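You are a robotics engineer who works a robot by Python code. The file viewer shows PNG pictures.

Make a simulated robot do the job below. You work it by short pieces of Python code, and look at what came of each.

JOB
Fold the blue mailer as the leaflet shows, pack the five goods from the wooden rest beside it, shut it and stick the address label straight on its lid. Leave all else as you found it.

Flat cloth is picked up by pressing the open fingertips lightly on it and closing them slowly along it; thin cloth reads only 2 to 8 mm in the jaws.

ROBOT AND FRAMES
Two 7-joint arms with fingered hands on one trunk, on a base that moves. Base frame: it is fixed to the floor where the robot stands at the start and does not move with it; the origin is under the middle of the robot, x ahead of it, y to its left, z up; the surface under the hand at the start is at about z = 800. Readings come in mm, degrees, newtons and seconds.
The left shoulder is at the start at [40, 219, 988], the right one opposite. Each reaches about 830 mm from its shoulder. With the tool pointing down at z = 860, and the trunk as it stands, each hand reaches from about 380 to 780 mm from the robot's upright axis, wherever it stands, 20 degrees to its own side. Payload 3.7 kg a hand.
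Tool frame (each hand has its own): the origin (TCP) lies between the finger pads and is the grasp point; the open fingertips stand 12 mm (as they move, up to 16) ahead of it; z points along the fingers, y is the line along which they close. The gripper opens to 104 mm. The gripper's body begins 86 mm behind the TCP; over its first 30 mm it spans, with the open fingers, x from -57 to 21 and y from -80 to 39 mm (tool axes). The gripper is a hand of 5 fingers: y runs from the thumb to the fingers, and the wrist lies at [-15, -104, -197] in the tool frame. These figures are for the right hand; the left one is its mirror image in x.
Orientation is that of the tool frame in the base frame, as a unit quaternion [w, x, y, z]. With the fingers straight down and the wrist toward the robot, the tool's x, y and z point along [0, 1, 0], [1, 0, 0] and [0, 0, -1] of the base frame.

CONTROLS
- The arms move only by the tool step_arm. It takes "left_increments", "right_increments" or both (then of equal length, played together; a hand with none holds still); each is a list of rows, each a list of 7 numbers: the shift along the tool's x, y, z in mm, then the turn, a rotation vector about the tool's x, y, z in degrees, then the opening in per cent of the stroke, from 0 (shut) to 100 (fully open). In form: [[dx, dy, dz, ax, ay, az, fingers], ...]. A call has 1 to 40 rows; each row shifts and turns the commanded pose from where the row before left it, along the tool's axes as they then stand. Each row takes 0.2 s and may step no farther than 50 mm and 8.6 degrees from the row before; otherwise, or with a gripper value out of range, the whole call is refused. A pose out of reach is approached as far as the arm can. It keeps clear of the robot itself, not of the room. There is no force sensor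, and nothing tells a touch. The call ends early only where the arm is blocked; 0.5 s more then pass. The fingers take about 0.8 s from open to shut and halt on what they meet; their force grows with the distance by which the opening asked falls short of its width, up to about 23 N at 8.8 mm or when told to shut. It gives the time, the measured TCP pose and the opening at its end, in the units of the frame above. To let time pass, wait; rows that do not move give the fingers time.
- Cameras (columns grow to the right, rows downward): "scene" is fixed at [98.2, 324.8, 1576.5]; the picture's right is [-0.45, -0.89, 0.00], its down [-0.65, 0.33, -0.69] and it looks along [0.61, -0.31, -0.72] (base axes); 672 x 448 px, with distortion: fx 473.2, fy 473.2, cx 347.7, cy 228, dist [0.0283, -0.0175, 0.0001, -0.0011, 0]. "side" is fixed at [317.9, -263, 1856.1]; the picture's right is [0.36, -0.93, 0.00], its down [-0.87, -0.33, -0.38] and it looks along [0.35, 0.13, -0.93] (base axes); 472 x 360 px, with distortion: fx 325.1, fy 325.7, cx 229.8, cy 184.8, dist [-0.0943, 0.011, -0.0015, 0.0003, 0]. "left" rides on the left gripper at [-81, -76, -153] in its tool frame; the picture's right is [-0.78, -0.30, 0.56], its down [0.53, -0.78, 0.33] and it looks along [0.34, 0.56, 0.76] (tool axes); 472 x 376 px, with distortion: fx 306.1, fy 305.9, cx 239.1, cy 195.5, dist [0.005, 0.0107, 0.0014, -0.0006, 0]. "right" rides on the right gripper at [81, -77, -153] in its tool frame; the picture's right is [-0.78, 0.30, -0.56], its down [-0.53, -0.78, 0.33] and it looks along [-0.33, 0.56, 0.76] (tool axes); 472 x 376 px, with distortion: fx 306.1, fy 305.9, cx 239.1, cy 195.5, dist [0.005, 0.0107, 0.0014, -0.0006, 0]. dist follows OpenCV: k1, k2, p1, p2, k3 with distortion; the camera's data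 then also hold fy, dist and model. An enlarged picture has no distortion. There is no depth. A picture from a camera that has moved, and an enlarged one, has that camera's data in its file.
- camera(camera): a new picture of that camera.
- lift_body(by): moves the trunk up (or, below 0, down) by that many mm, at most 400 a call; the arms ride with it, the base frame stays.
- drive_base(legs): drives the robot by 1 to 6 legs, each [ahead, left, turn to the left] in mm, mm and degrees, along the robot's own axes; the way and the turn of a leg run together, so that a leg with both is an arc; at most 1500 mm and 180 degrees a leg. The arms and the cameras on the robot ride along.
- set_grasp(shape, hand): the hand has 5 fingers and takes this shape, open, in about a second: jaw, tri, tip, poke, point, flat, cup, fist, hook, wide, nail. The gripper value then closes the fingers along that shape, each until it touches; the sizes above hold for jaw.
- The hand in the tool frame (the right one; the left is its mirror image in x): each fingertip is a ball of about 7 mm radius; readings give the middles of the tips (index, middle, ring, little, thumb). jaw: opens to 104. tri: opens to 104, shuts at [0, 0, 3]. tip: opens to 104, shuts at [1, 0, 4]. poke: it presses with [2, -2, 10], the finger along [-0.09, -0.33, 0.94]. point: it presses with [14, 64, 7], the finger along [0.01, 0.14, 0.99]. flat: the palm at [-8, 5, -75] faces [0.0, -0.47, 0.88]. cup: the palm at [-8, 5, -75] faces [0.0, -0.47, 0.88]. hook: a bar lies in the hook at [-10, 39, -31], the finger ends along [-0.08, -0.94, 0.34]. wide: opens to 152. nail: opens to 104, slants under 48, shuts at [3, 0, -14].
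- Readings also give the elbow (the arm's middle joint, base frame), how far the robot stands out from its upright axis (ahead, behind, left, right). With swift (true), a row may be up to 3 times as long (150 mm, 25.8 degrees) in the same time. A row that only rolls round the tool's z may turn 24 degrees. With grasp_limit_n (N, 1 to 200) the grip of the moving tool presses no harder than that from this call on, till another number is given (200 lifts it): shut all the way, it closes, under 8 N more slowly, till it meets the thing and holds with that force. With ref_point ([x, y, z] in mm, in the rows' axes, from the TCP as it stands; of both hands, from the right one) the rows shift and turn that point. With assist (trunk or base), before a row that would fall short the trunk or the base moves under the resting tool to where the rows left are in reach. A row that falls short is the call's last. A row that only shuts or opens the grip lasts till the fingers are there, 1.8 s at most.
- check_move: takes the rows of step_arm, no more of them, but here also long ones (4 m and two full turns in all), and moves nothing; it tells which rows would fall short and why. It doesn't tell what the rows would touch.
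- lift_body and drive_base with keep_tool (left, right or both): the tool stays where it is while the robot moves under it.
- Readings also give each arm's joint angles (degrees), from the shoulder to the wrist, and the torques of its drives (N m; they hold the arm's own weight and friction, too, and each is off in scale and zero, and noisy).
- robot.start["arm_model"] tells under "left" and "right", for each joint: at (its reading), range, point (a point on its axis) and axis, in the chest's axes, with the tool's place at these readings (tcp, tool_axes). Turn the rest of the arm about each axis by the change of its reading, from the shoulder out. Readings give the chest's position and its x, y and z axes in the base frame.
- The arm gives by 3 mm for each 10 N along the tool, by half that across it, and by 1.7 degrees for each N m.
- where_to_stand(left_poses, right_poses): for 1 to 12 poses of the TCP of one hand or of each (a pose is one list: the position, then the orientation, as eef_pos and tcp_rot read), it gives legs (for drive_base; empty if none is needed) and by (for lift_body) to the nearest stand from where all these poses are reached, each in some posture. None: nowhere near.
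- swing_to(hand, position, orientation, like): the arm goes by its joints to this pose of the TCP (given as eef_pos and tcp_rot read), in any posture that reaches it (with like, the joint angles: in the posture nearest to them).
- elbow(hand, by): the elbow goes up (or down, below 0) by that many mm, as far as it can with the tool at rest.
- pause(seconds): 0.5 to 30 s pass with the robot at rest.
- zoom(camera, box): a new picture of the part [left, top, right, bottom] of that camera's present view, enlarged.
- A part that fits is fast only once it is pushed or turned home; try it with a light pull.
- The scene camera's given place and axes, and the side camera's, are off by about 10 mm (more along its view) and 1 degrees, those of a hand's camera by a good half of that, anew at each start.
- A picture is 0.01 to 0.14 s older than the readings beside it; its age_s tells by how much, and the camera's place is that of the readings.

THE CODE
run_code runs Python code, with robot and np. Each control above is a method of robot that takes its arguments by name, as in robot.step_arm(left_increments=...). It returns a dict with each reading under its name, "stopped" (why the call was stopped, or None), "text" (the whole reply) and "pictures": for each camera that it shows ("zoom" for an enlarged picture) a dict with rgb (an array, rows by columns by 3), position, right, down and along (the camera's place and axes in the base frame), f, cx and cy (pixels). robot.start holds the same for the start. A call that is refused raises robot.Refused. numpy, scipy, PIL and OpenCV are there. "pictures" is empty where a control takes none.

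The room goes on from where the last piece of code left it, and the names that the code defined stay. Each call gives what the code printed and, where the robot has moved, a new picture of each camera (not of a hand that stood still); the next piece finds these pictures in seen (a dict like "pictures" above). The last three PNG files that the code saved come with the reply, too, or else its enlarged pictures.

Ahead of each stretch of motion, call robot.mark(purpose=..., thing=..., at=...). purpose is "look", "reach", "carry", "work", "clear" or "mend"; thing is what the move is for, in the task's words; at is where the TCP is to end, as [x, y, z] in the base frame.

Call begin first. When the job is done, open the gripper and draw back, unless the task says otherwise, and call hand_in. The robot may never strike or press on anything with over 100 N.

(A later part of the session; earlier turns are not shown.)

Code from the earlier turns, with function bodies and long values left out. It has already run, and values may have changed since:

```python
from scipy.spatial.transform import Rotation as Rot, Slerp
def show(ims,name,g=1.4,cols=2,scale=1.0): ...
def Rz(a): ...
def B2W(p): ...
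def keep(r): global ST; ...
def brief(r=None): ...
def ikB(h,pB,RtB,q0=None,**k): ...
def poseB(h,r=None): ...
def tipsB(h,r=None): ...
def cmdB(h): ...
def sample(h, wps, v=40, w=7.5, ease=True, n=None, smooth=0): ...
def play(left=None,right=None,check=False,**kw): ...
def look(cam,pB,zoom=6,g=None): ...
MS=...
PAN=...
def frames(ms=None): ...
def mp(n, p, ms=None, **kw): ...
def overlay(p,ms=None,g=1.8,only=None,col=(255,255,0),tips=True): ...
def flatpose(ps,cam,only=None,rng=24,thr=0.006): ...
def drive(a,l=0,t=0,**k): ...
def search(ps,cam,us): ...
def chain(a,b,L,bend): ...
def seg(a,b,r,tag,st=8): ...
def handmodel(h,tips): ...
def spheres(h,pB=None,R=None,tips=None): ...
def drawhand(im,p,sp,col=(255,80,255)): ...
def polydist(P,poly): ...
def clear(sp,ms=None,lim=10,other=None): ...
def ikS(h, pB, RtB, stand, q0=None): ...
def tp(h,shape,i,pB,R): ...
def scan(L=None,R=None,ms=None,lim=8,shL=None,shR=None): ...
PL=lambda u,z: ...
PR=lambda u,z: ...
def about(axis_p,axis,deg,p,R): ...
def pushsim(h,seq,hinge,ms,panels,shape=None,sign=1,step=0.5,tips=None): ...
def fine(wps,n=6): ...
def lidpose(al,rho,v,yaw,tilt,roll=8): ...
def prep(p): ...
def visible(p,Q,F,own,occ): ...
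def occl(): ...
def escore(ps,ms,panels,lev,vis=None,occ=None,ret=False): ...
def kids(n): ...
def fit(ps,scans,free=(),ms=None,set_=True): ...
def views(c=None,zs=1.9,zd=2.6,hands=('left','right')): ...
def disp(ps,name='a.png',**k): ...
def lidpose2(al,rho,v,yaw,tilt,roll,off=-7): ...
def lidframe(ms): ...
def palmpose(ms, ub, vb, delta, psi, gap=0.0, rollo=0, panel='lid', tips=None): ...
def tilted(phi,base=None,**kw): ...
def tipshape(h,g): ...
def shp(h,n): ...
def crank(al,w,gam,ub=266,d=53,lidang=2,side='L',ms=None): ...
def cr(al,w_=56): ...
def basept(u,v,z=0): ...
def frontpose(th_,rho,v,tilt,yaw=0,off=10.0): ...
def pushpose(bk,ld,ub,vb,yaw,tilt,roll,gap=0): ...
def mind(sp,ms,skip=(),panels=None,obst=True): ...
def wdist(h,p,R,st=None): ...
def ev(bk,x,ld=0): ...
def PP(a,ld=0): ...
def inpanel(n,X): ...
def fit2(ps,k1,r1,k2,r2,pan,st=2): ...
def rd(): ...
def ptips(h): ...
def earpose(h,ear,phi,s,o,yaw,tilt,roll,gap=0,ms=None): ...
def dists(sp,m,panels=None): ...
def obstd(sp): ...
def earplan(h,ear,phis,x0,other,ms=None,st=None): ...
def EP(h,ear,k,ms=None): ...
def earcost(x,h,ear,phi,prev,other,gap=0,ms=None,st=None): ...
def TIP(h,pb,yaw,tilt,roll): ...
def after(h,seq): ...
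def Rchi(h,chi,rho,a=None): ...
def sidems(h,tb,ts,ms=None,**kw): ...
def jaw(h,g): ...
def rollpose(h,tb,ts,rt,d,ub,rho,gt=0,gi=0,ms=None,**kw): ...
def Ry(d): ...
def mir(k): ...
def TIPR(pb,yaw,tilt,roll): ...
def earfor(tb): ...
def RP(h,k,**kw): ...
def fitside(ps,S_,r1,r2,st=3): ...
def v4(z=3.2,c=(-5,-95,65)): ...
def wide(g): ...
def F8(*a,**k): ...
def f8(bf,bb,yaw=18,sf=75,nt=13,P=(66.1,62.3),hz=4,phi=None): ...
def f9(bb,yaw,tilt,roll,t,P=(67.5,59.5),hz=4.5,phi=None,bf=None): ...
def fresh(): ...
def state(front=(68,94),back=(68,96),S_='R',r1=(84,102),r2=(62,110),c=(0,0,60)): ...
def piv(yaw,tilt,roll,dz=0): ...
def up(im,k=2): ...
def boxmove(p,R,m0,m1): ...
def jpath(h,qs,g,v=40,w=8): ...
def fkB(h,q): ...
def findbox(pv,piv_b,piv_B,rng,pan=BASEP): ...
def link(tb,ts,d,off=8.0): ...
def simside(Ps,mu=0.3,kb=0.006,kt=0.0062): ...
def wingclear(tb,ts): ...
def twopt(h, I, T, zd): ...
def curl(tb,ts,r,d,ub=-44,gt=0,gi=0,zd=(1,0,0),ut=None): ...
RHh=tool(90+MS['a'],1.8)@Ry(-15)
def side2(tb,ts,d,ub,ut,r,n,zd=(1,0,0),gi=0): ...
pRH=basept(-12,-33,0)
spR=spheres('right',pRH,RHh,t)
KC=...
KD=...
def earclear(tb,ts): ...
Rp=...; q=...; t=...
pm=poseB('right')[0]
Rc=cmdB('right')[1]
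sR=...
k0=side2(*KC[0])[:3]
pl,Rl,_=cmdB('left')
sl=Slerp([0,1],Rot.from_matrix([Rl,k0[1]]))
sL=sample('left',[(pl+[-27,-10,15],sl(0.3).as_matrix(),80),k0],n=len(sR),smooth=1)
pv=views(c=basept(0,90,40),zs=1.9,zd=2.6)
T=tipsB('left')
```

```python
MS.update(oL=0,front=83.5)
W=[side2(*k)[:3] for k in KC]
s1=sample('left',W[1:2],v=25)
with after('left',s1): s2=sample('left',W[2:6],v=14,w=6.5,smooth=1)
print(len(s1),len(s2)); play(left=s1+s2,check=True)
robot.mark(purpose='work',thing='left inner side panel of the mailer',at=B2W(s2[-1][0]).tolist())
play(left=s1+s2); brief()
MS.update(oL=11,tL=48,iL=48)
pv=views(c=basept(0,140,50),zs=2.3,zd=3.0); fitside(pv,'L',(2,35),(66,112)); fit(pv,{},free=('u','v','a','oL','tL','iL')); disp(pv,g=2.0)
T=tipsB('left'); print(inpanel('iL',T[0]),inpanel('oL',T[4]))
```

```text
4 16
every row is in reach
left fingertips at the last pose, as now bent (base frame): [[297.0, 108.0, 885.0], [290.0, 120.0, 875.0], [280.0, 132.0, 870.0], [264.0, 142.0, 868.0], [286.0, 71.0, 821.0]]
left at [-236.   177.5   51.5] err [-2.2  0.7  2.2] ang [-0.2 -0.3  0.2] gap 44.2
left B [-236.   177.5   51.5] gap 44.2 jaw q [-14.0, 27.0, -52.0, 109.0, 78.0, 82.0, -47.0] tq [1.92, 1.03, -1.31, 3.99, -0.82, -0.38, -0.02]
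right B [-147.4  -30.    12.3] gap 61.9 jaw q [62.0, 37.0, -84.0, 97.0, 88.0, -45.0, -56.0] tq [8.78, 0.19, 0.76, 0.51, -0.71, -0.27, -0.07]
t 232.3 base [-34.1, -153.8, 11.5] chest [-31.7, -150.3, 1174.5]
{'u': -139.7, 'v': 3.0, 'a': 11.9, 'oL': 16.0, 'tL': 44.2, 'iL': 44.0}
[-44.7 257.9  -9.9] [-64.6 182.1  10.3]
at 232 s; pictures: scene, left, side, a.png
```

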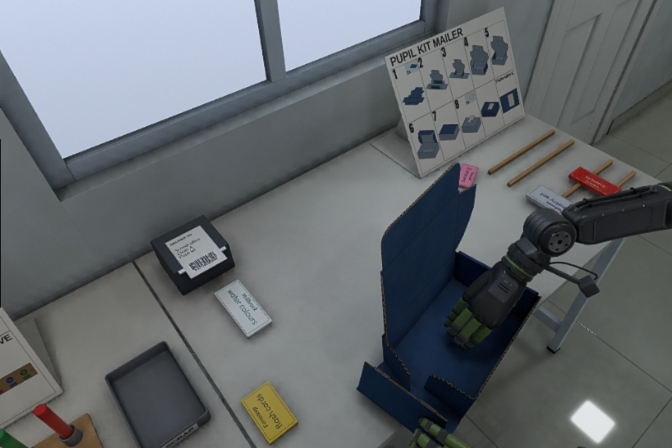

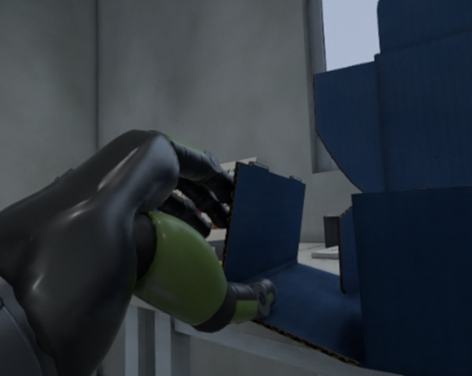

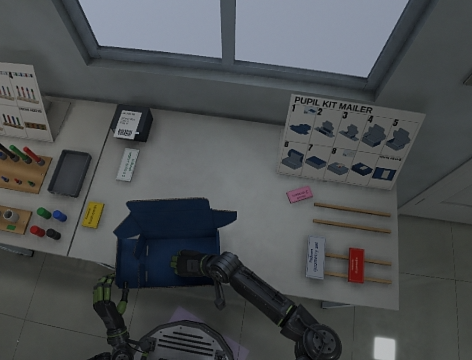

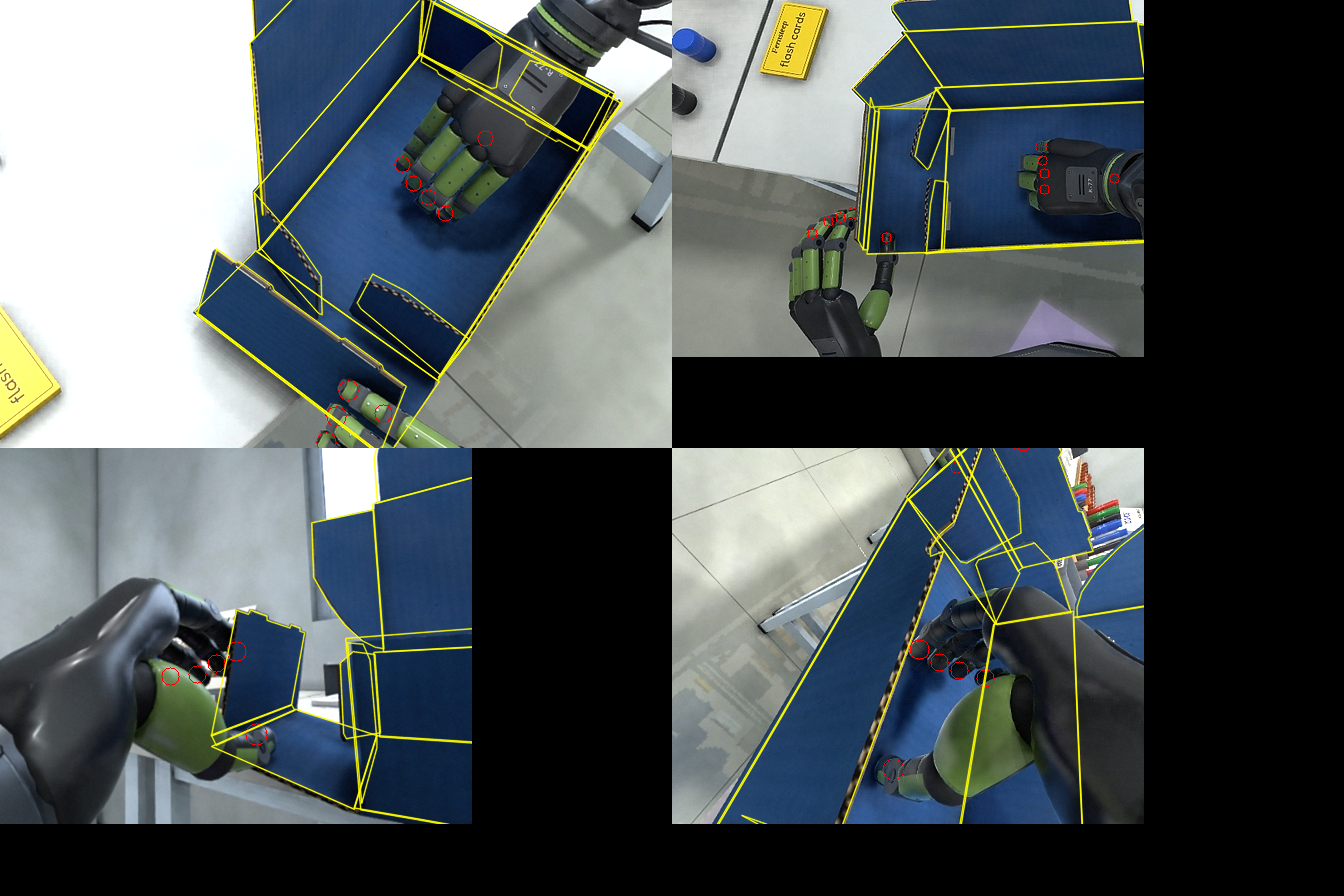

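```python
K3=[(14,114,56,-42,-74,57,12,(1,0,-0.3)),(18,119,57,-42,-99,64,4,(1,-0.1,-0.5)),(20,120,58,-42,-99,68,-17,(1,-0.3,-0.5))]
s3=sample('left',[side2(*k)[:3] for k in K3],v=12,w=6,smooth=1); print(len(s3)); play(left=s3,check=True)
play(left=s3); brief()
MS.update(oL=20,tL=60,iL=60)
pv=views(c=basept(0,140,50),zs=2.3,zd=3.0); fitside(pv,'L',(8,44),(90,135)); fit(pv,{},free=('u','v','a','oL','tL','iL','wL')); disp(pv,g=2.0)
T=tipsB('left'); print(inpanel('iL',T[0]),inpanel('oL',T[4]),'far',inpanel('base',mp('iL',(73.5,283.6,0))))
```

```text
12
every row is in reach
left fingertips at the last pose, as now bent (base frame): [[299.0, 68.0, 864.0], [297.0, 86.0, 867.0], [294.0, 102.0, 871.0], [286.0, 114.0, 883.0], [259.0, 77.0, 822.0]]
left at [-250.6  164.    44.6] err [-3.9  0.6  0.4] ang [-0.1 -0.3 -0.3] gap 83.0
left B [-250.6  164.    44.6] gap 83.0 jaw q [-17.0, 48.0, -48.0, 131.0, 105.0, 55.0, -91.0] tq [1.28, 4.59, -0.36, 5.31, -0.67, -0.7, 0.17]
right B [-147.3  -29.9   12.3] gap 61.9 jaw q [62.0, 37.0, -84.0, 97.0, 88.0, -45.0, -56.0] tq [9.36, 0.35, 0.42, 0.33, -0.91, -0.5, 0.03]
t 235.5 base [-34.1, -153.8, 11.5] chest [-31.9, -149.8, 1174.0]
{'u': -139.3, 'v': 2.2, 'a': 12.2, 'oL': 13.5, 'tL': 64.2, 'iL': 53.0, 'wL': 38.8}
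[-42.4 277.6  -7. ] [-101.7  195.8  -10.8] far [ 73.5 150.8  80.8]
at 236 s; pictures: scene, left, side, a.png
```

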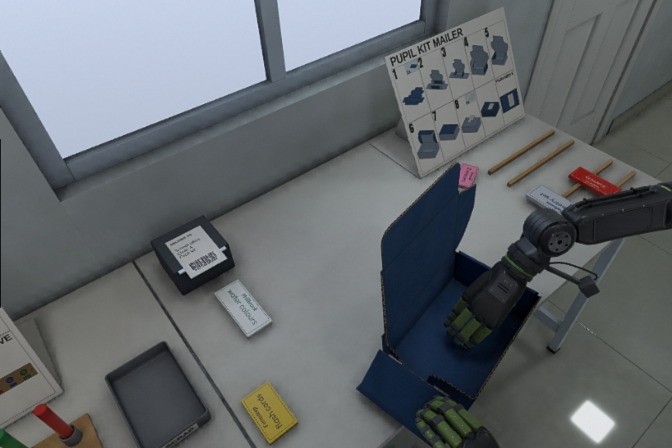

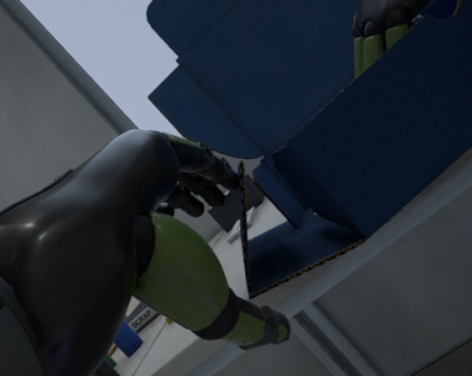

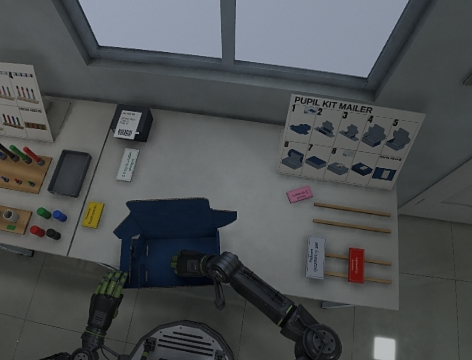

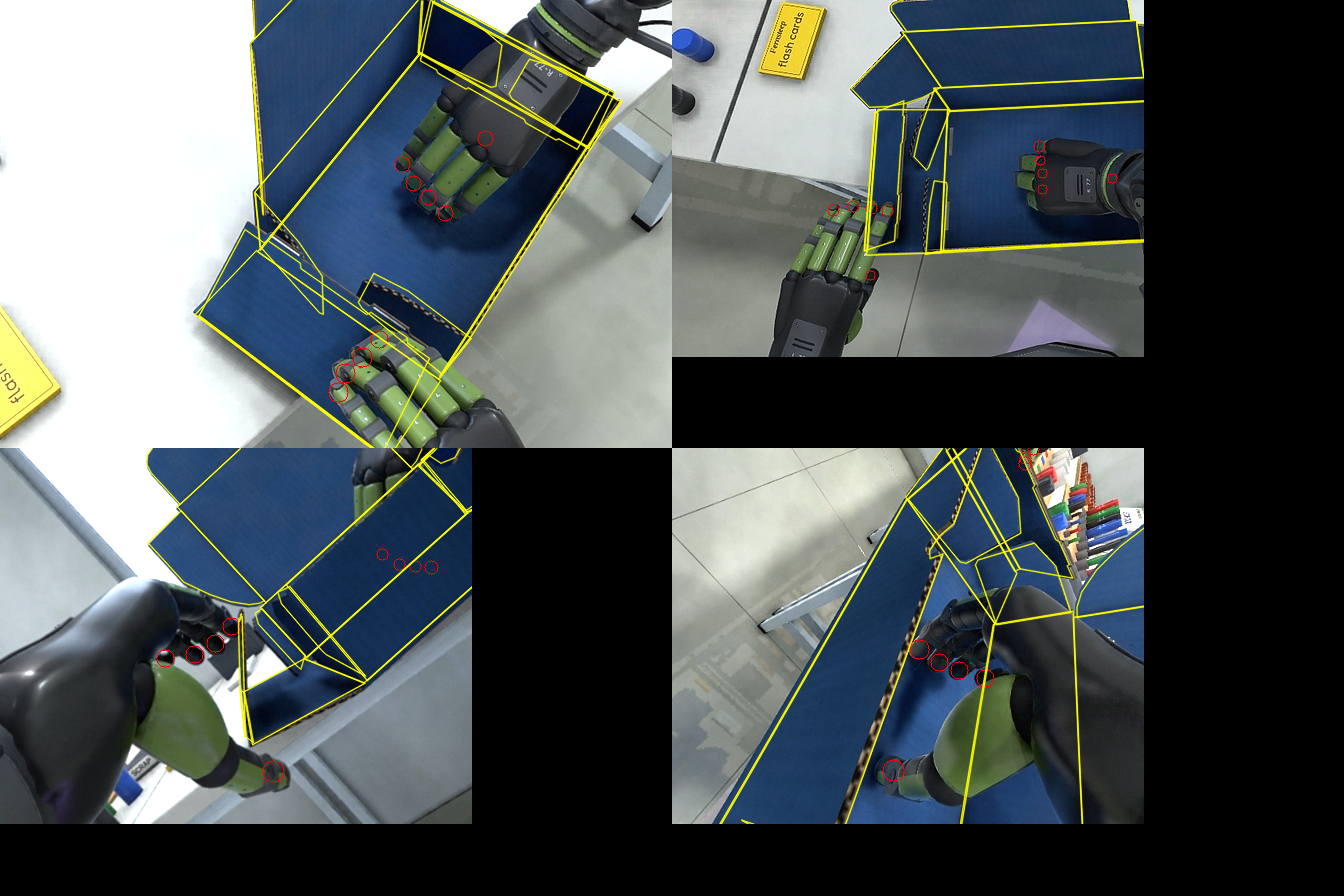

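```python
K4=[(13.5,117,68,-42,-91,70,-16,(1,-0.35,-0.5)),(13.5,117,68,-40,-62,67,-15,(1,-0.6,-0.6)),(22,120,59,-38,-54,65,-11,(1,-0.75,-0.6)),(32,118,56,-34,-46,62,-11,(1,-0.9,-0.6)),(45,111,55,-31,-37,60,-11,(1,-1,-0.6))]
W=[side2(*k) for k in K4]
for k,(p,R,g,m) in zip(K4,W): t=jaw('left',g); print(k[:2],p.round(0),round(g),inpanel('base',p+R@t[0]),inpanel('base',p+R@t[4]),{k:v for k,v in clear(spheres('left',p,R,t),m,8,spheres('right')).items()},'far',(link(k[0],k[1],75.5,0)[0]+[122.9,0]).round(0),'wing',round(wingclear(k[0],k[1])),'ears',earclear(k[0],k[1]))
print([inpanel('base',x) for x in tipsB('left')[[0,4]]])
s4=sample('left',[w[:3] for w in W[:3]],n=12,smooth=1); play(left=s4,check=True)
```

```text
(13.5, 117) [-244.  167.   43.] 82 [-42.  163.3  80.7] [-91.  194.5   0.8] {'iL:i3': -0.2} far [152.  82.] wing 21 ears [17, 32]
(13.5, 117) [-228.  169.   42.] 71 [-40.  163.3  80.7] [-62.  191.4   1. ] {'oL:t2': 6.0, 'oL:t3': 4.5, 'iL:i3': -0.2} far [152.  82.] wing 21 ears [17, 32]
(22, 120) [-221.  164.   48.] 57 [-38.  155.2  77.8] [-54.  187.   14.1] {'oL:t2': 3.4, 'oL:t3': 0.5, 'tL:t2': 4.5, 'tL:t3': 6.8, 'iL:i3': -0.2} far [137.  82.] wing 10 ears [6, 18]
(32, 118) [-213.  157.   55.] 54 [-34.  145.   82.4] [-46.  180.9  23.4] {'oL:t2': 6.6, 'oL:t3': 0.8, 'tL:t2': 7.2, 'iL:i3': -0.0} far [124.  86.] wing 4 ears [2, 10]
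(45, 111) [-205.  147.   65.] 54 [-31.  130.3  91. ] [-37.  172.6  34.4] {'oL:t3': 0.5, 'iL:i3': -0.2} far [108.  93.] wing 3 ears [3, 9]
[array([-42.4, 160. ,  80.8]), array([-101.7,  196.1,    6.5])]
every row is in reach
left fingertips at the last pose, as now bent (base frame): [[322.0, 63.0, 892.0], [326.0, 79.0, 893.0], [328.0, 96.0, 897.0], [319.0, 113.0, 906.0], [285.0, 91.0, 805.0]]
at 236 s; pictures: scene, side
```

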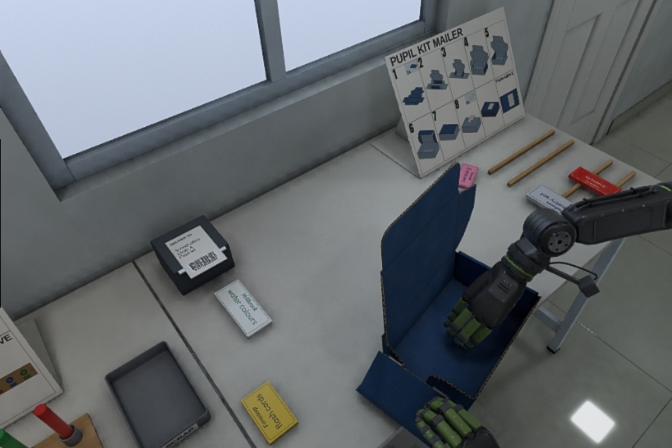

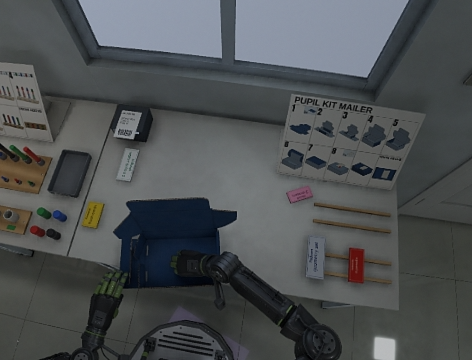

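```python
print(len(s4), s4[-1])
robot.mark(purpose='work',thing='left side wall of the mailer',at=B2W(s4[-1][0]).tolist())
play(left=s4); brief(); print(tipsB('left'))
```

```text
12 (array([-221.4,  163.7,   47.9]), array([[ 0.5,  0.3,  0.8],
       [ 0.9, -0.3, -0.4],
       [ 0.1,  0.9, -0.4]]), np.float64(56.55241907803049))
left at [-224.   164.8   47.9] err [-2.6  1.1 -0. ] ang [-0.2 -0.   0.1] gap 52.5
left B [-224.   164.8   47.9] gap 52.5 jaw q [-6.0, 59.0, -54.0, 114.0, 66.0, 48.0, -40.0] tq [5.28, 6.35, 2.23, 4.78, -0.4, 0.77, 0.14]
right B [-148.   -29.7   12.9] gap 62.3 jaw q [62.0, 37.0, -84.0, 97.0, 88.0, -45.0, -56.0] tq [8.61, -0.14, 0.06, 0.31, -0.56, -0.6, -0.12]
t 238.8 base [-34.1, -153.8, 11.6] chest [-32.4, -149.9, 1174.6]
[[-212.5  148.8   73.7]
 [-204.7  163.3   77.8]
 [-201.5  179.    78.8]
 [-203.4  197.6   87.2]
 [-232.5  173.7   15.6]]
at 239 s; pictures: scene, left, side
```

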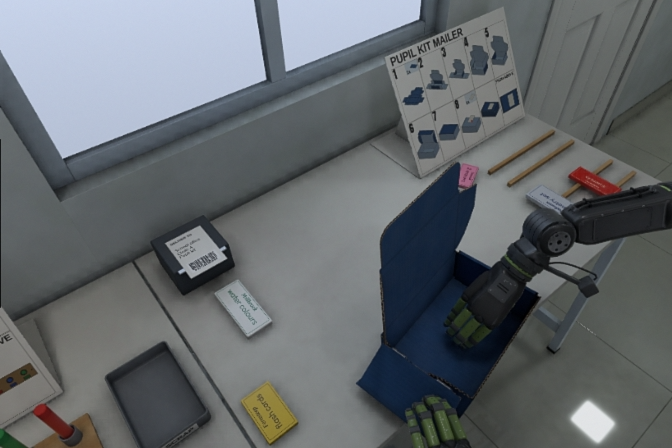

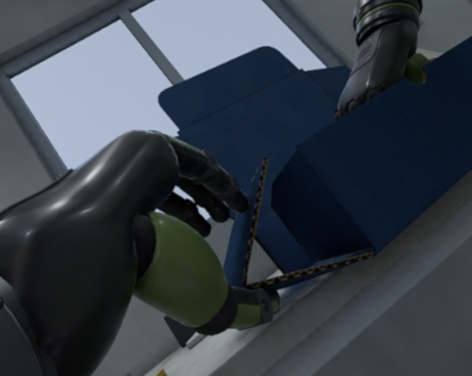

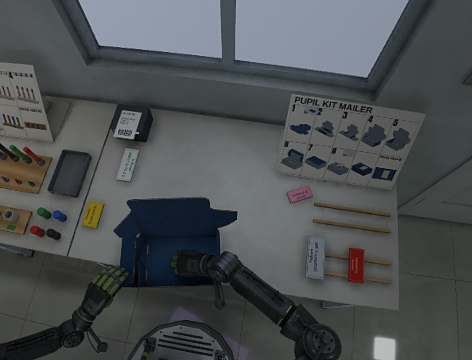

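```python
pv=views(c=basept(0,130,50),zs=2.6,zd=3.4,hands=('left',))
fit(pv,{},free=('u','v','a')); fitside(pv,'L',(8,35),(100,130),st=2); fit(pv,{},free=('oL','tL','iL','bL','fL','wL'))
print(MS); 
z=look('left',tipsB('left')[4],3)
disp(pv+[z]); 
T=tipsB('left'); F=frames()
print('thumb in oL',(T[4]-F['oL'][1])@F['oL'][0],'index in iL',(T[0]-F['iL'][1])@F['iL'][0])
```

```text
{'u': -137.5, 'v': 3.4, 'a': 11.3}
{'oL': 21.5, 'tL': 64.0, 'iL': 59.8, 'bL': 73.8, 'fL': 86.0, 'wL': 40.2}
{'u': -137.4918190439495, 'v': 3.4142162373962894, 'a': 11.3, 'z': 0, 'rx': 0, 'ry': 0, 'front': 83.5, 'back': 83.5, 'lid': 0.5, 'tuck': 1.25, 'wL': 40.25, 'wR': -0.5, 'fL': 86.0, 'fR': 90, 'bL': 73.75, 'bR': 90, 'oL': 21.5, 'oR': 90.25, 'tL': 64.0, 'tR': 88, 'iL': 59.75, 'iR': 89}
thumb in oL [-59.8 187.2  -8.5] index in iL [-45.1 262.6 -10.6]
at 239 s; pictures: a.png
```

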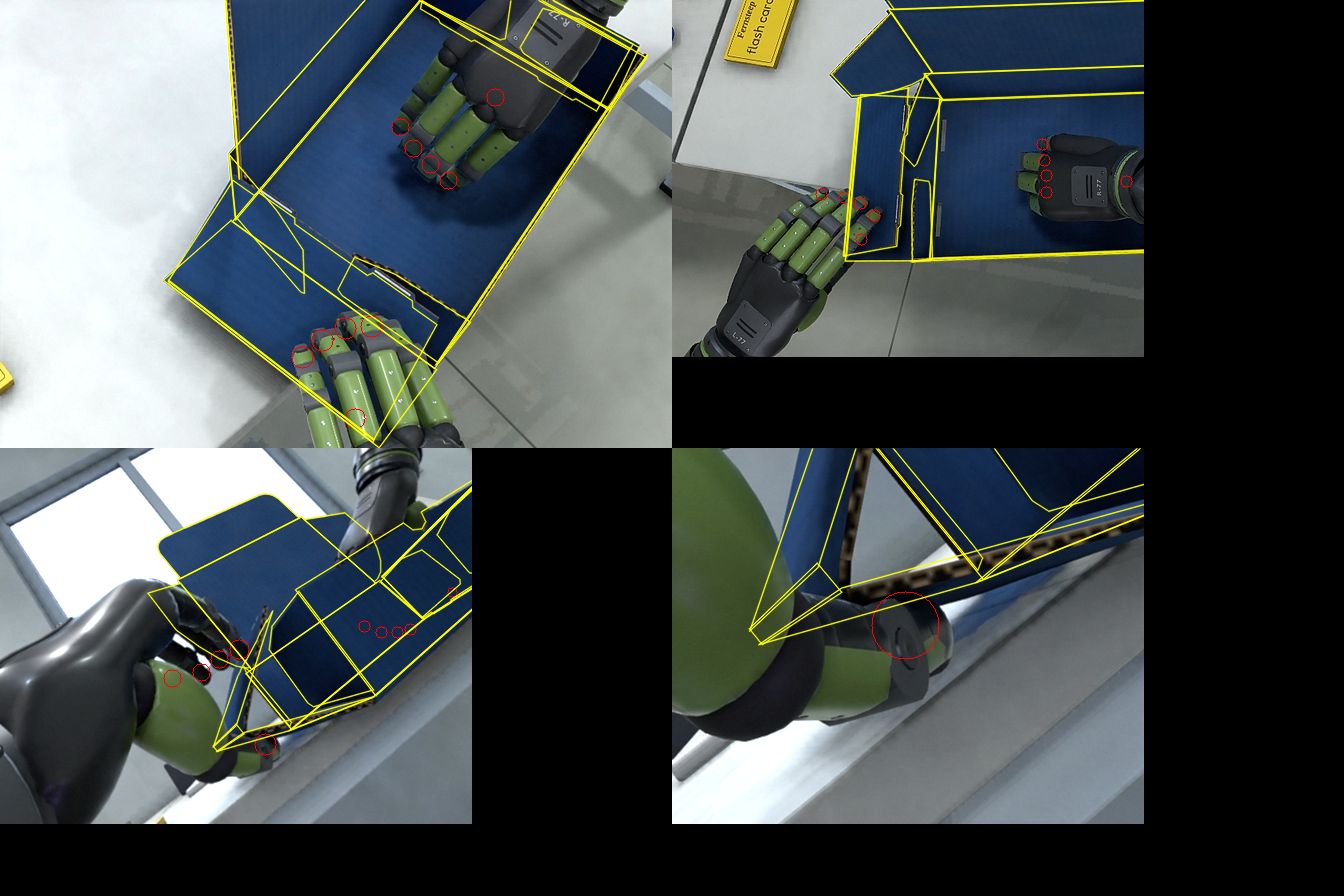

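```python
K5=[(32,118,56,-37,-49,62,-11,(1,-0.9,-0.6)),(45,111,55,-33,-41,60,-11,(1,-1,-0.6)),(60,102,53,-30,-34,59,-11,(1,-1,-0.7)),(76,92,52,-28,-29,58,-11,(1,-1,-0.9)),(88,88,50,-28,-27,58,-11,(1,-1,-1.1))]
W5=[]
for k in [(21.5,124,55,-45,-60,64,-8.5,(1,-0.75,-0.6))]+K5:
    p,R,g,m=side2(*k); W5.append((p,R,g)); c,e,n,c2=link(k[0],k[1],75.5,0)
    t=(jaw('left',g)@R.T+p); F=frames(m)
    print(k[:2],'far edge v,z',np.round(c+[122.9,0]),'wing',round(wingclear(*k[:2]),1),'ears',earclear(*k[:2]),'g',round(g),'p',p,'others n',np.round(((t-F['iL'][1])@F['iL'][0])[:4]).tolist(),'wd',round(wdist('left',p,R)))
W5=W5[1:]
s5=sample('left',W5[:3],v=9,w=4,smooth=2); print(len(s5)); play(left=s5,check=True)
```

```text
(21.5, 124) far edge v,z [135.  78.] wing 11.7 ears [1, 9] g 49 p [-223.5  164.4   46. ] others n [[-45.0, 263.0, -9.0], [-34.0, 253.0, -18.0], [-26.0, 244.0, -29.0], [-27.0, 232.0, -48.0]] wd 368
(32, 118) far edge v,z [124.  86.] wing 3.5 ears [2, 7] g 54 p [-212.3  158.6   55.2] others n [[-37.0, 264.0, -9.0], [-25.0, 255.0, -17.0], [-15.0, 247.0, -28.0], [-15.0, 234.0, -46.0]] wd 367
(45, 111) far edge v,z [108.  93.] wing 3.2 ears [3, 7] g 55 p [-203.9  148.4   65.3] others n [[-33.0, 263.0, -9.0], [-20.0, 255.0, -17.0], [-10.0, 247.0, -28.0], [-9.0, 234.0, -46.0]] wd 357
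(60, 102) far edge v,z [88. 97.] wing 2.3 ears [4, 7] g 55 p [-195.9  134.5   74.3] others n [[-30.0, 261.0, -9.0], [-17.0, 254.0, -17.0], [-6.0, 247.0, -28.0], [-5.0, 234.0, -46.0]] wd 344
(76, 92) far edge v,z [65. 97.] wing 2.5 ears [5, 7] g 58 p [-188.6  116.6   79.8] others n [[-28.0, 260.0, -9.0], [-14.0, 254.0, -17.0], [-3.0, 248.0, -28.0], [-1.0, 235.0, -47.0]] wd 330
(88, 88) far edge v,z [46. 89.] wing 3.4 ears [7, 5] g 57 p [-184.5  102.    79.3] others n [[-28.0, 258.0, -9.0], [-14.0, 253.0, -17.0], [-2.0, 247.0, -28.0], [1.0, 235.0, -46.0]] wd 319
7
every row is in reach
left fingertips at the last pose, as now bent (base frame): [[344.0, 34.0, 897.0], [353.0, 46.0, 904.0], [356.0, 62.0, 909.0], [355.0, 77.0, 922.0], [323.0, 74.0, 849.0]]
at 239 s; pictures: scene, side
```

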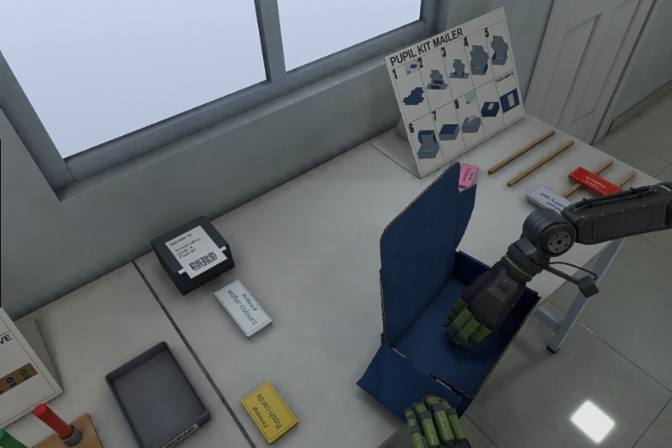

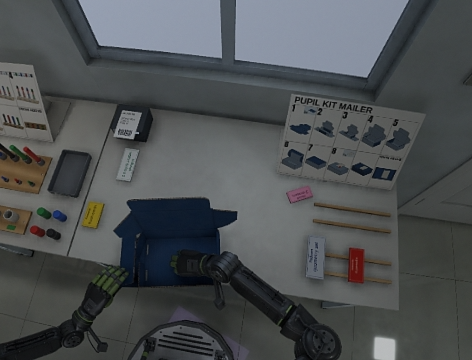

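```python
s5=sample('left',W5[:3],n=11,smooth=2)
robot.mark(purpose='work',thing='left side wall of the mailer',at=B2W(s5[-1][0]).tolist())
play(left=s5)
pv=views(c=basept(0,110,60),zs=2.6,zd=3.4,hands=('left',))
fit(pv,{},free=('u','v','a')); fitside(pv,'L',(46,72),(88,120),st=2); fit(pv,{},free=('oL','tL','iL','bL','fL','wL','lid'))
z=look('left',tipsB('left')[0],2)
disp(pv+[z]); 
T=tipsB('left'); F=frames()
print('thumb in oL',(T[4]-F['oL'][1])@F['oL'][0],'index in iL',(T[0]-F['iL'][1])@F['iL'][0])
```

```text
left at [-198.9  135.4   74. ] err [-3.   0.9 -0.3] ang [-0.  0. -0.] gap 60.0
{'u': -132.7, 'v': 1.6, 'a': 9.2}
{'oL': 52.2, 'tL': 53.8, 'iL': 57.0, 'bL': 76.8, 'fL': 87.5, 'wL': 41.5, 'lid': 0.5}
thumb in oL [-47.1 182.3  -9.1] index in iL [-40.5 270.  -14.3]
at 242 s; pictures: scene, right, left, side, a.png
```

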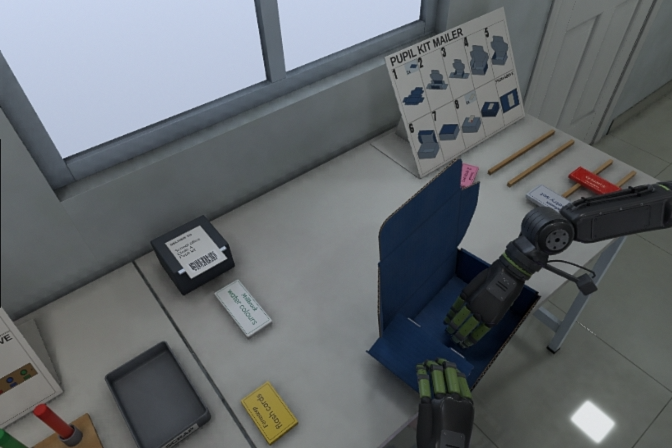

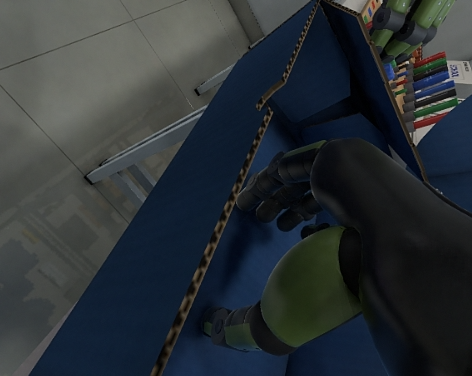

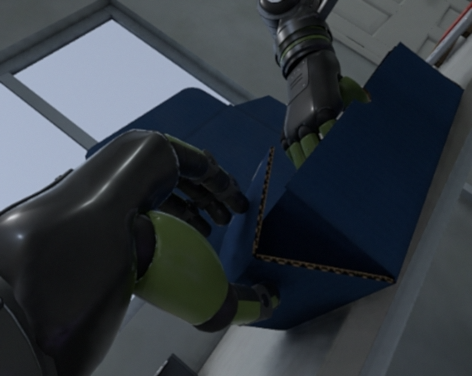

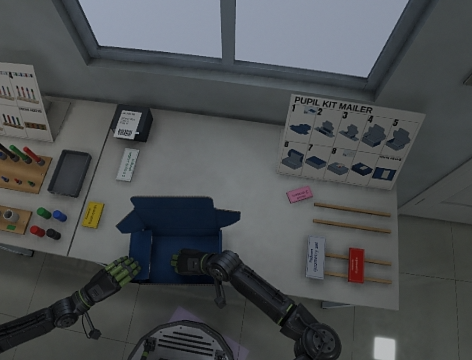

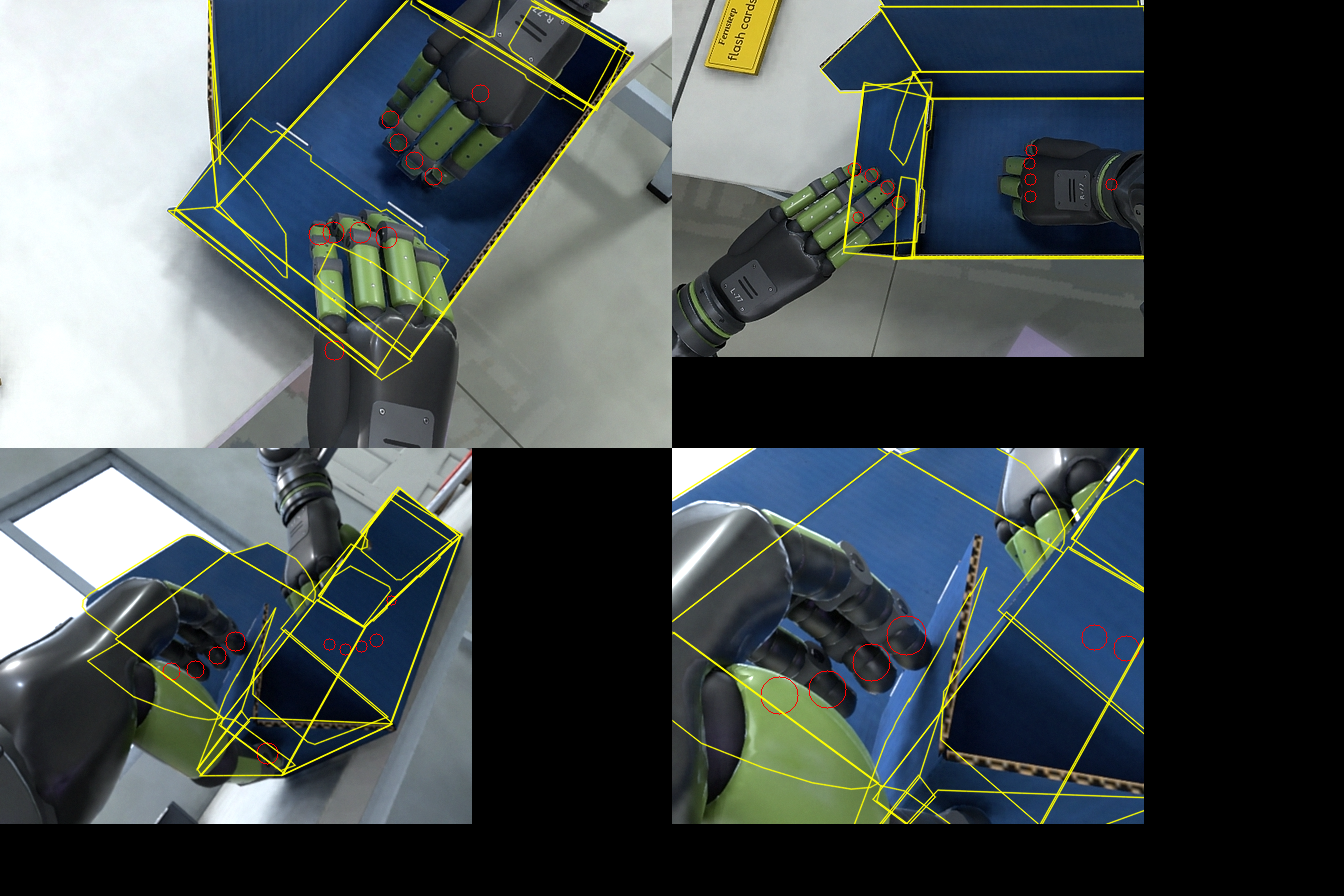

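```python
print(MS)
print(tipsB('right'))
for k in [(53,108),(62,104),(76,98),(88,97),(88,110),(88,122),(88,145)]:
    c,e,n,c2=link(k[0],k[1],75.5,0)
    print(k,'far edge v,z',np.round(c+[122.9,0]),'wing',round(wingclear(*k[:2]),1),'ears',earclear(*k[:2]))
```

```text
{'u': -132.69181904394955, 'v': 1.6142162373962898, 'a': 9.25, 'z': 0, 'rx': 0, 'ry': 0, 'front': 83.5, 'back': 83.5, 'lid': 0.5, 'tuck': 1.25, 'wL': 41.5, 'wR': -0.5, 'fL': 87.5, 'fR': 90, 'bL': 76.75, 'bR': 90, 'oL': 52.25, 'oR': 90.25, 'tL': 53.75, 'tR': 88, 'iL': 57.0, 'iR': 89}
[[-156.2    5.5    8.3]
 [-140.6    8.7   13.3]
 [-126.5   11.7   21.4]
 [-115.4    9.7   35.5]
 [-132.2  -71.7    9.1]]
(53, 108) far edge v,z [97. 94.] wing 3.2 ears [3, 6]
(62, 104) far edge v,z [84. 94.] wing 3.4 ears [4, 6]
(76, 98) far edge v,z [63. 89.] wing 3.4 ears [4, 5]
(88, 97) far edge v,z [46. 76.] wing 3.4 ears [6, 5]
(88, 110) far edge v,z [49. 59.] wing 3.8 ears [6, 4]
(88, 122) far edge v,z [55. 44.] wing 4.2 ears [6, 4]
(88, 145) far edge v,z [74. 20.] wing 4.9 ears [5, 3]
at 242 s; pictures: none, as the robot has not moved
```

```python
def rep(p,R,g,m):
    t=(jaw('left',g)@R.T+p); F=frames(m); sp=spheres('left',p,R,jaw('left',g))
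    return dict(g=round(g),p=np.round(p).tolist(),z=np.round(R[:,2],2).tolist(),y=np.round(R[:,1],2).tolist(),wd=round(wdist('left',p,R))),clear(sp,m,4,spheres('right'))
print('now',cmdB('left')[0],cmdB('left')[1][:,2],cmdB('left')[1][:,1],cmdB('left')[2])
for k in [(53,108,58,-40,-46,59,-9.5,(1,-1,-0.7)),(62,104,56,-38,-42,59,-9.5,(1,-1,-0.75)),(76,98,53,-34,-36,58,-9.5,(1,-0.8,-1.0)),(88,97,50,-32,-32,58,-9.5,(1,-0.6,-1.3))]:
    print(k[:2],*rep(*side2(*k)))
for k in [(76,98,58,52,-32,58,0,0),(88,100,57,46,-30,63,0,0),(88,122,55,46,-28,67,0,0),(88,145,52,46,-26,71,0,0),(89,157,36,65,-24,80,0.5,0),(89,168,31,65,-24,80,0,0),(89,178,23,62,-24,80,0,0)]:
    p,R,g,m,chi=rollpose('left',*k); print(k[:2],round(chi),*rep(p,R,g,m))
print('right',clear(spheres('right'),sidems('left',88,100),25))
```

```text
now [-195.9  134.5   74.3] [ 0.7 -0.4 -0.5] [ 0.2 -0.6  0.8] 55.49789425248153
(53, 108) {'g': 57, 'p': [-198.0, 137.0, 71.0], 'z': [0.71, -0.44, -0.55], 'y': [0.23, -0.59, 0.77], 'wd': 349} {'oL:t3': -1.0, 'iL:i3': -0.2}
(62, 104) {'g': 56, 'p': [-193.0, 128.0, 75.0], 'z': [0.7, -0.41, -0.59], 'y': [0.22, -0.66, 0.72], 'wd': 338} {'oL:t3': -1.0, 'iL:i3': -0.2}
(76, 98) {'g': 56, 'p': [-186.0, 113.0, 78.0], 'z': [0.68, -0.35, -0.65], 'y': [0.21, -0.75, 0.62], 'wd': 326} {'oL:t3': -1.0, 'iL:i3': -0.2}
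(88, 97) {'g': 53, 'p': [-180.0, 99.0, 75.0], 'z': [0.62, -0.26, -0.74], 'y': [0.2, -0.86, 0.48], 'wd': 316} {'fL:t3': 1.4, 'oL:t3': -1.0, 'iL:i3': -0.2}
(76, 98) 141 {'g': 55, 'p': [-185.0, 114.0, 77.0], 'z': [0.61, -0.44, -0.66], 'y': [0.13, -0.77, 0.62], 'wd': 345} {'oL:t3': -1.1, 'iL:i3': -0.6}
(88, 100) 152 {'g': 49, 'p': [-180.0, 101.0, 74.0], 'z': [0.52, -0.35, -0.78], 'y': [0.14, -0.87, 0.48], 'wd': 337} {'fL:t3': 1.3, 'oL:t3': -1.0, 'iL:i3': -0.5}
(88, 122) 166 {'g': 42, 'p': [-178.0, 101.0, 64.0], 'z': [0.42, -0.16, -0.89], 'y': [0.16, -0.96, 0.25], 'wd': 334} {'fL:t3': 1.0, 'oL:t3': -1.1, 'iL:i3': -0.6}
(88, 145) 180 {'g': 32, 'p': [-177.0, 105.0, 54.0], 'z': [0.32, 0.05, -0.95], 'y': [0.16, -0.99, 0.0], 'wd': 343} {'fL:t3': 1.0, 'oL:t3': -1.0, 'iL:i3': -0.5, 'iL:m3': 2.9}
(89, 157) 191 {'g': 34, 'p': [-174.0, 104.0, 33.0], 'z': [0.14, 0.22, -0.97], 'y': [0.16, -0.97, -0.2], 'wd': 383} {'fL:t3': 0.3, 'oL:t3': -0.5, 'iL:i3': -0.5, 'iL:m3': 1.3, 'HAND r1/r1': 9.7}
(89, 168) 196 {'g': 23, 'p': [-175.0, 109.0, 27.0], 'z': [0.13, 0.3, -0.95], 'y': [0.15, -0.95, -0.28], 'wd': 387} {'fL:t3': -0.3, 'oL:t1': 2.7, 'oL:t2': 2.9, 'oL:t3': -1.0, 'tL:t1': 2.7, 'tL:t2': 3.7, 'iL:i3': -0.5, 'iL:m3': 1.0, 'HAND r1/r1': 17.2}
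(89, 178) 188 {'g': 11, 'p': [-176.0, 115.0, 23.0], 'z': [0.15, 0.16, -0.98], 'y': [0.16, -0.98, -0.13], 'wd': 381} {'fL:t3': -0.4, 'oL:t3': -1.0, 'iL:i3': -0.5, 'iL:m3': 0.1, 'iL:r3': 2.3}
right {'base:i2': 13.6, 'base:i3': 0.8, 'base:m2': 17.0, 'base:m3': 5.8, 'base:r3': 13.9, 'base:t2': 16.2, 'base:t3': 0.1, 'iL:i1': 24.9, 'iL:m1': 20.4, 'iL:m2': 21.4, 'iL:r1': 16.2, 'iL:r2': 17.2, 'iL:l1': 23.7, 'iL:l2': 24.3, 'fR:t1': 17.6, 'fR:t2': 21.6, 'oR:t1': 20.0, 'oR:t2': 24.0, 'tR:t1': 17.1, 'tR:t2': 21.1, 'iR:t1': 12.7, 'iR:t2': 16.7, 'iR:t3': 21.2, 'table:t3': 1.6}
at 242 s; pictures: none, as the robot has not moved
```

```python
W6=[side2(62,104,56,-38,-42,59,-9.5,(1,-1,-0.75))[:3],RP('left',(76,99,58,52,-33,58,0,0)),RP('left',(87,102,57,47,-31,63,0,0)),RP('left',(88,112,56,46,-30,65,0,0))]
s6=sample('left',W6,n=14,smooth=2); play(left=s6,check=True)
robot.mark(purpose='work',thing='left side wall of the mailer',at=B2W(s6[-1][0]).tolist())
play(left=s6)
pv=views(c=basept(0,80,60),zs=2.4,zd=3.2)
fit(pv,{},free=('u','v','a')); fitside(pv,'L',(76,94),(98,125),st=2); fit(pv,{},free=('oL','tL','iL','wL','lid','front','back'))
disp(pv); 
T=tipsB('left'); F=frames()
print('thumb in oL',(T[4]-F['oL'][1])@F['oL'][0],'index in iL',(T[0]-F['iL'][1])@F['iL'][0])
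```

```text
every row is in reach
left fingertips at the last pose, as now bent (base frame): [[363.0, -4.0, 876.0], [376.0, 3.0, 883.0], [387.0, 14.0, 891.0], [392.0, 21.0, 908.0], [345.0, 54.0, 856.0]]
left at [-181.6  101.6   72.5] err [-1.3  1.1  4.3] ang [-0.4 -0.3  0.1] gap 48.8
{'u': -132.1, 'v': -0.9, 'a': 9.5}
{'oL': 90.8, 'tL': 51.0, 'iL': 51.5, 'wL': 39.5, 'lid': 2.2, 'front': 85.5, 'back': 85.0}
thumb in oL [-29.7 181.2 -17. ] index in iL [-36.8 246.7  -6.7]
at 245 s; pictures: scene, left, side, a.png
```

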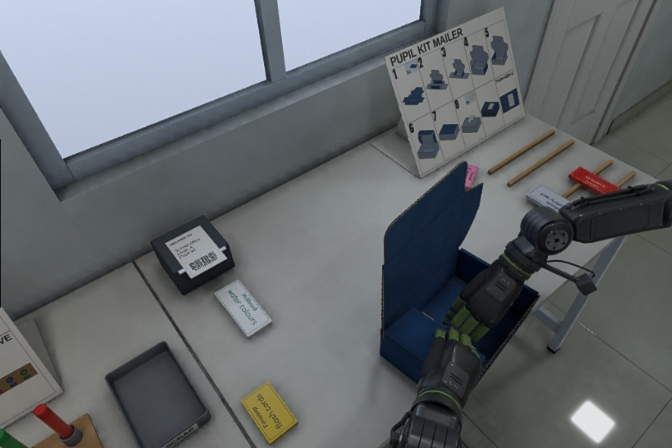

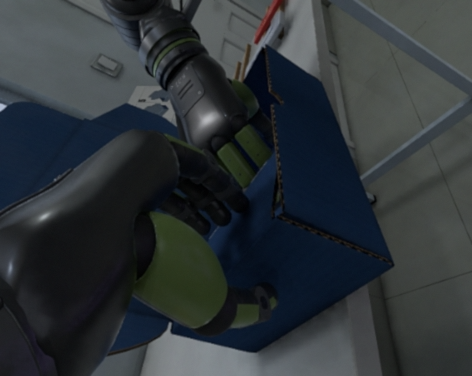

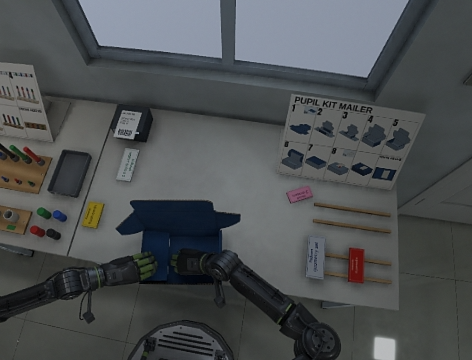

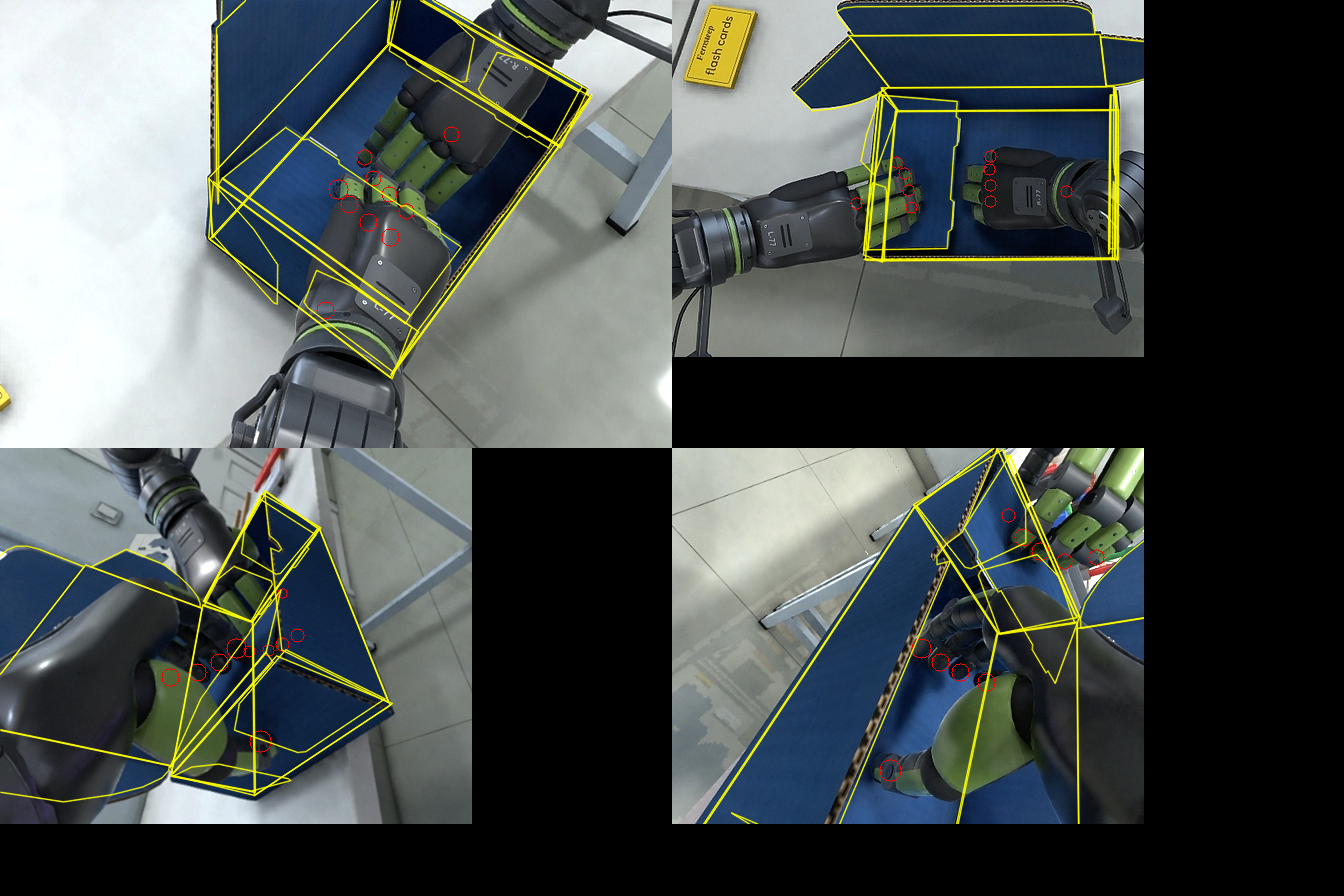

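```python
a=look('right',mp('iL',(-75,260,0)),3); b=look('left',mp('iL',(-75,235,0)),3); c=look('side',mp('iL',(0,250,0)),6); d=look('scene',mp('iL',(60,250,0)),6)
show([a['rgb'],b['rgb'],c['rgb'],d['rgb']],'a.png',g=1.9)
brief()
```

```text
left B [-181.6  101.6   72.5] gap 48.8 jaw q [37.0, 61.0, -64.0, 124.0, 57.0, -22.0, -26.0] tq [6.13, 5.91, 1.99, 1.62, 0.13, -0.54, 0.16]
right B [-141.4  -31.4   13.3] gap 65.1 jaw q [63.0, 36.0, -84.0, 96.0, 88.0, -46.0, -57.0] tq [6.66, -0.6, -1.69, 1.54, 0.35, -1.3, 0.47]
t 245.3 base [-34.1, -153.8, 11.6] chest [-31.0, -149.6, 1173.7]
at 245 s; pictures: a.png
```

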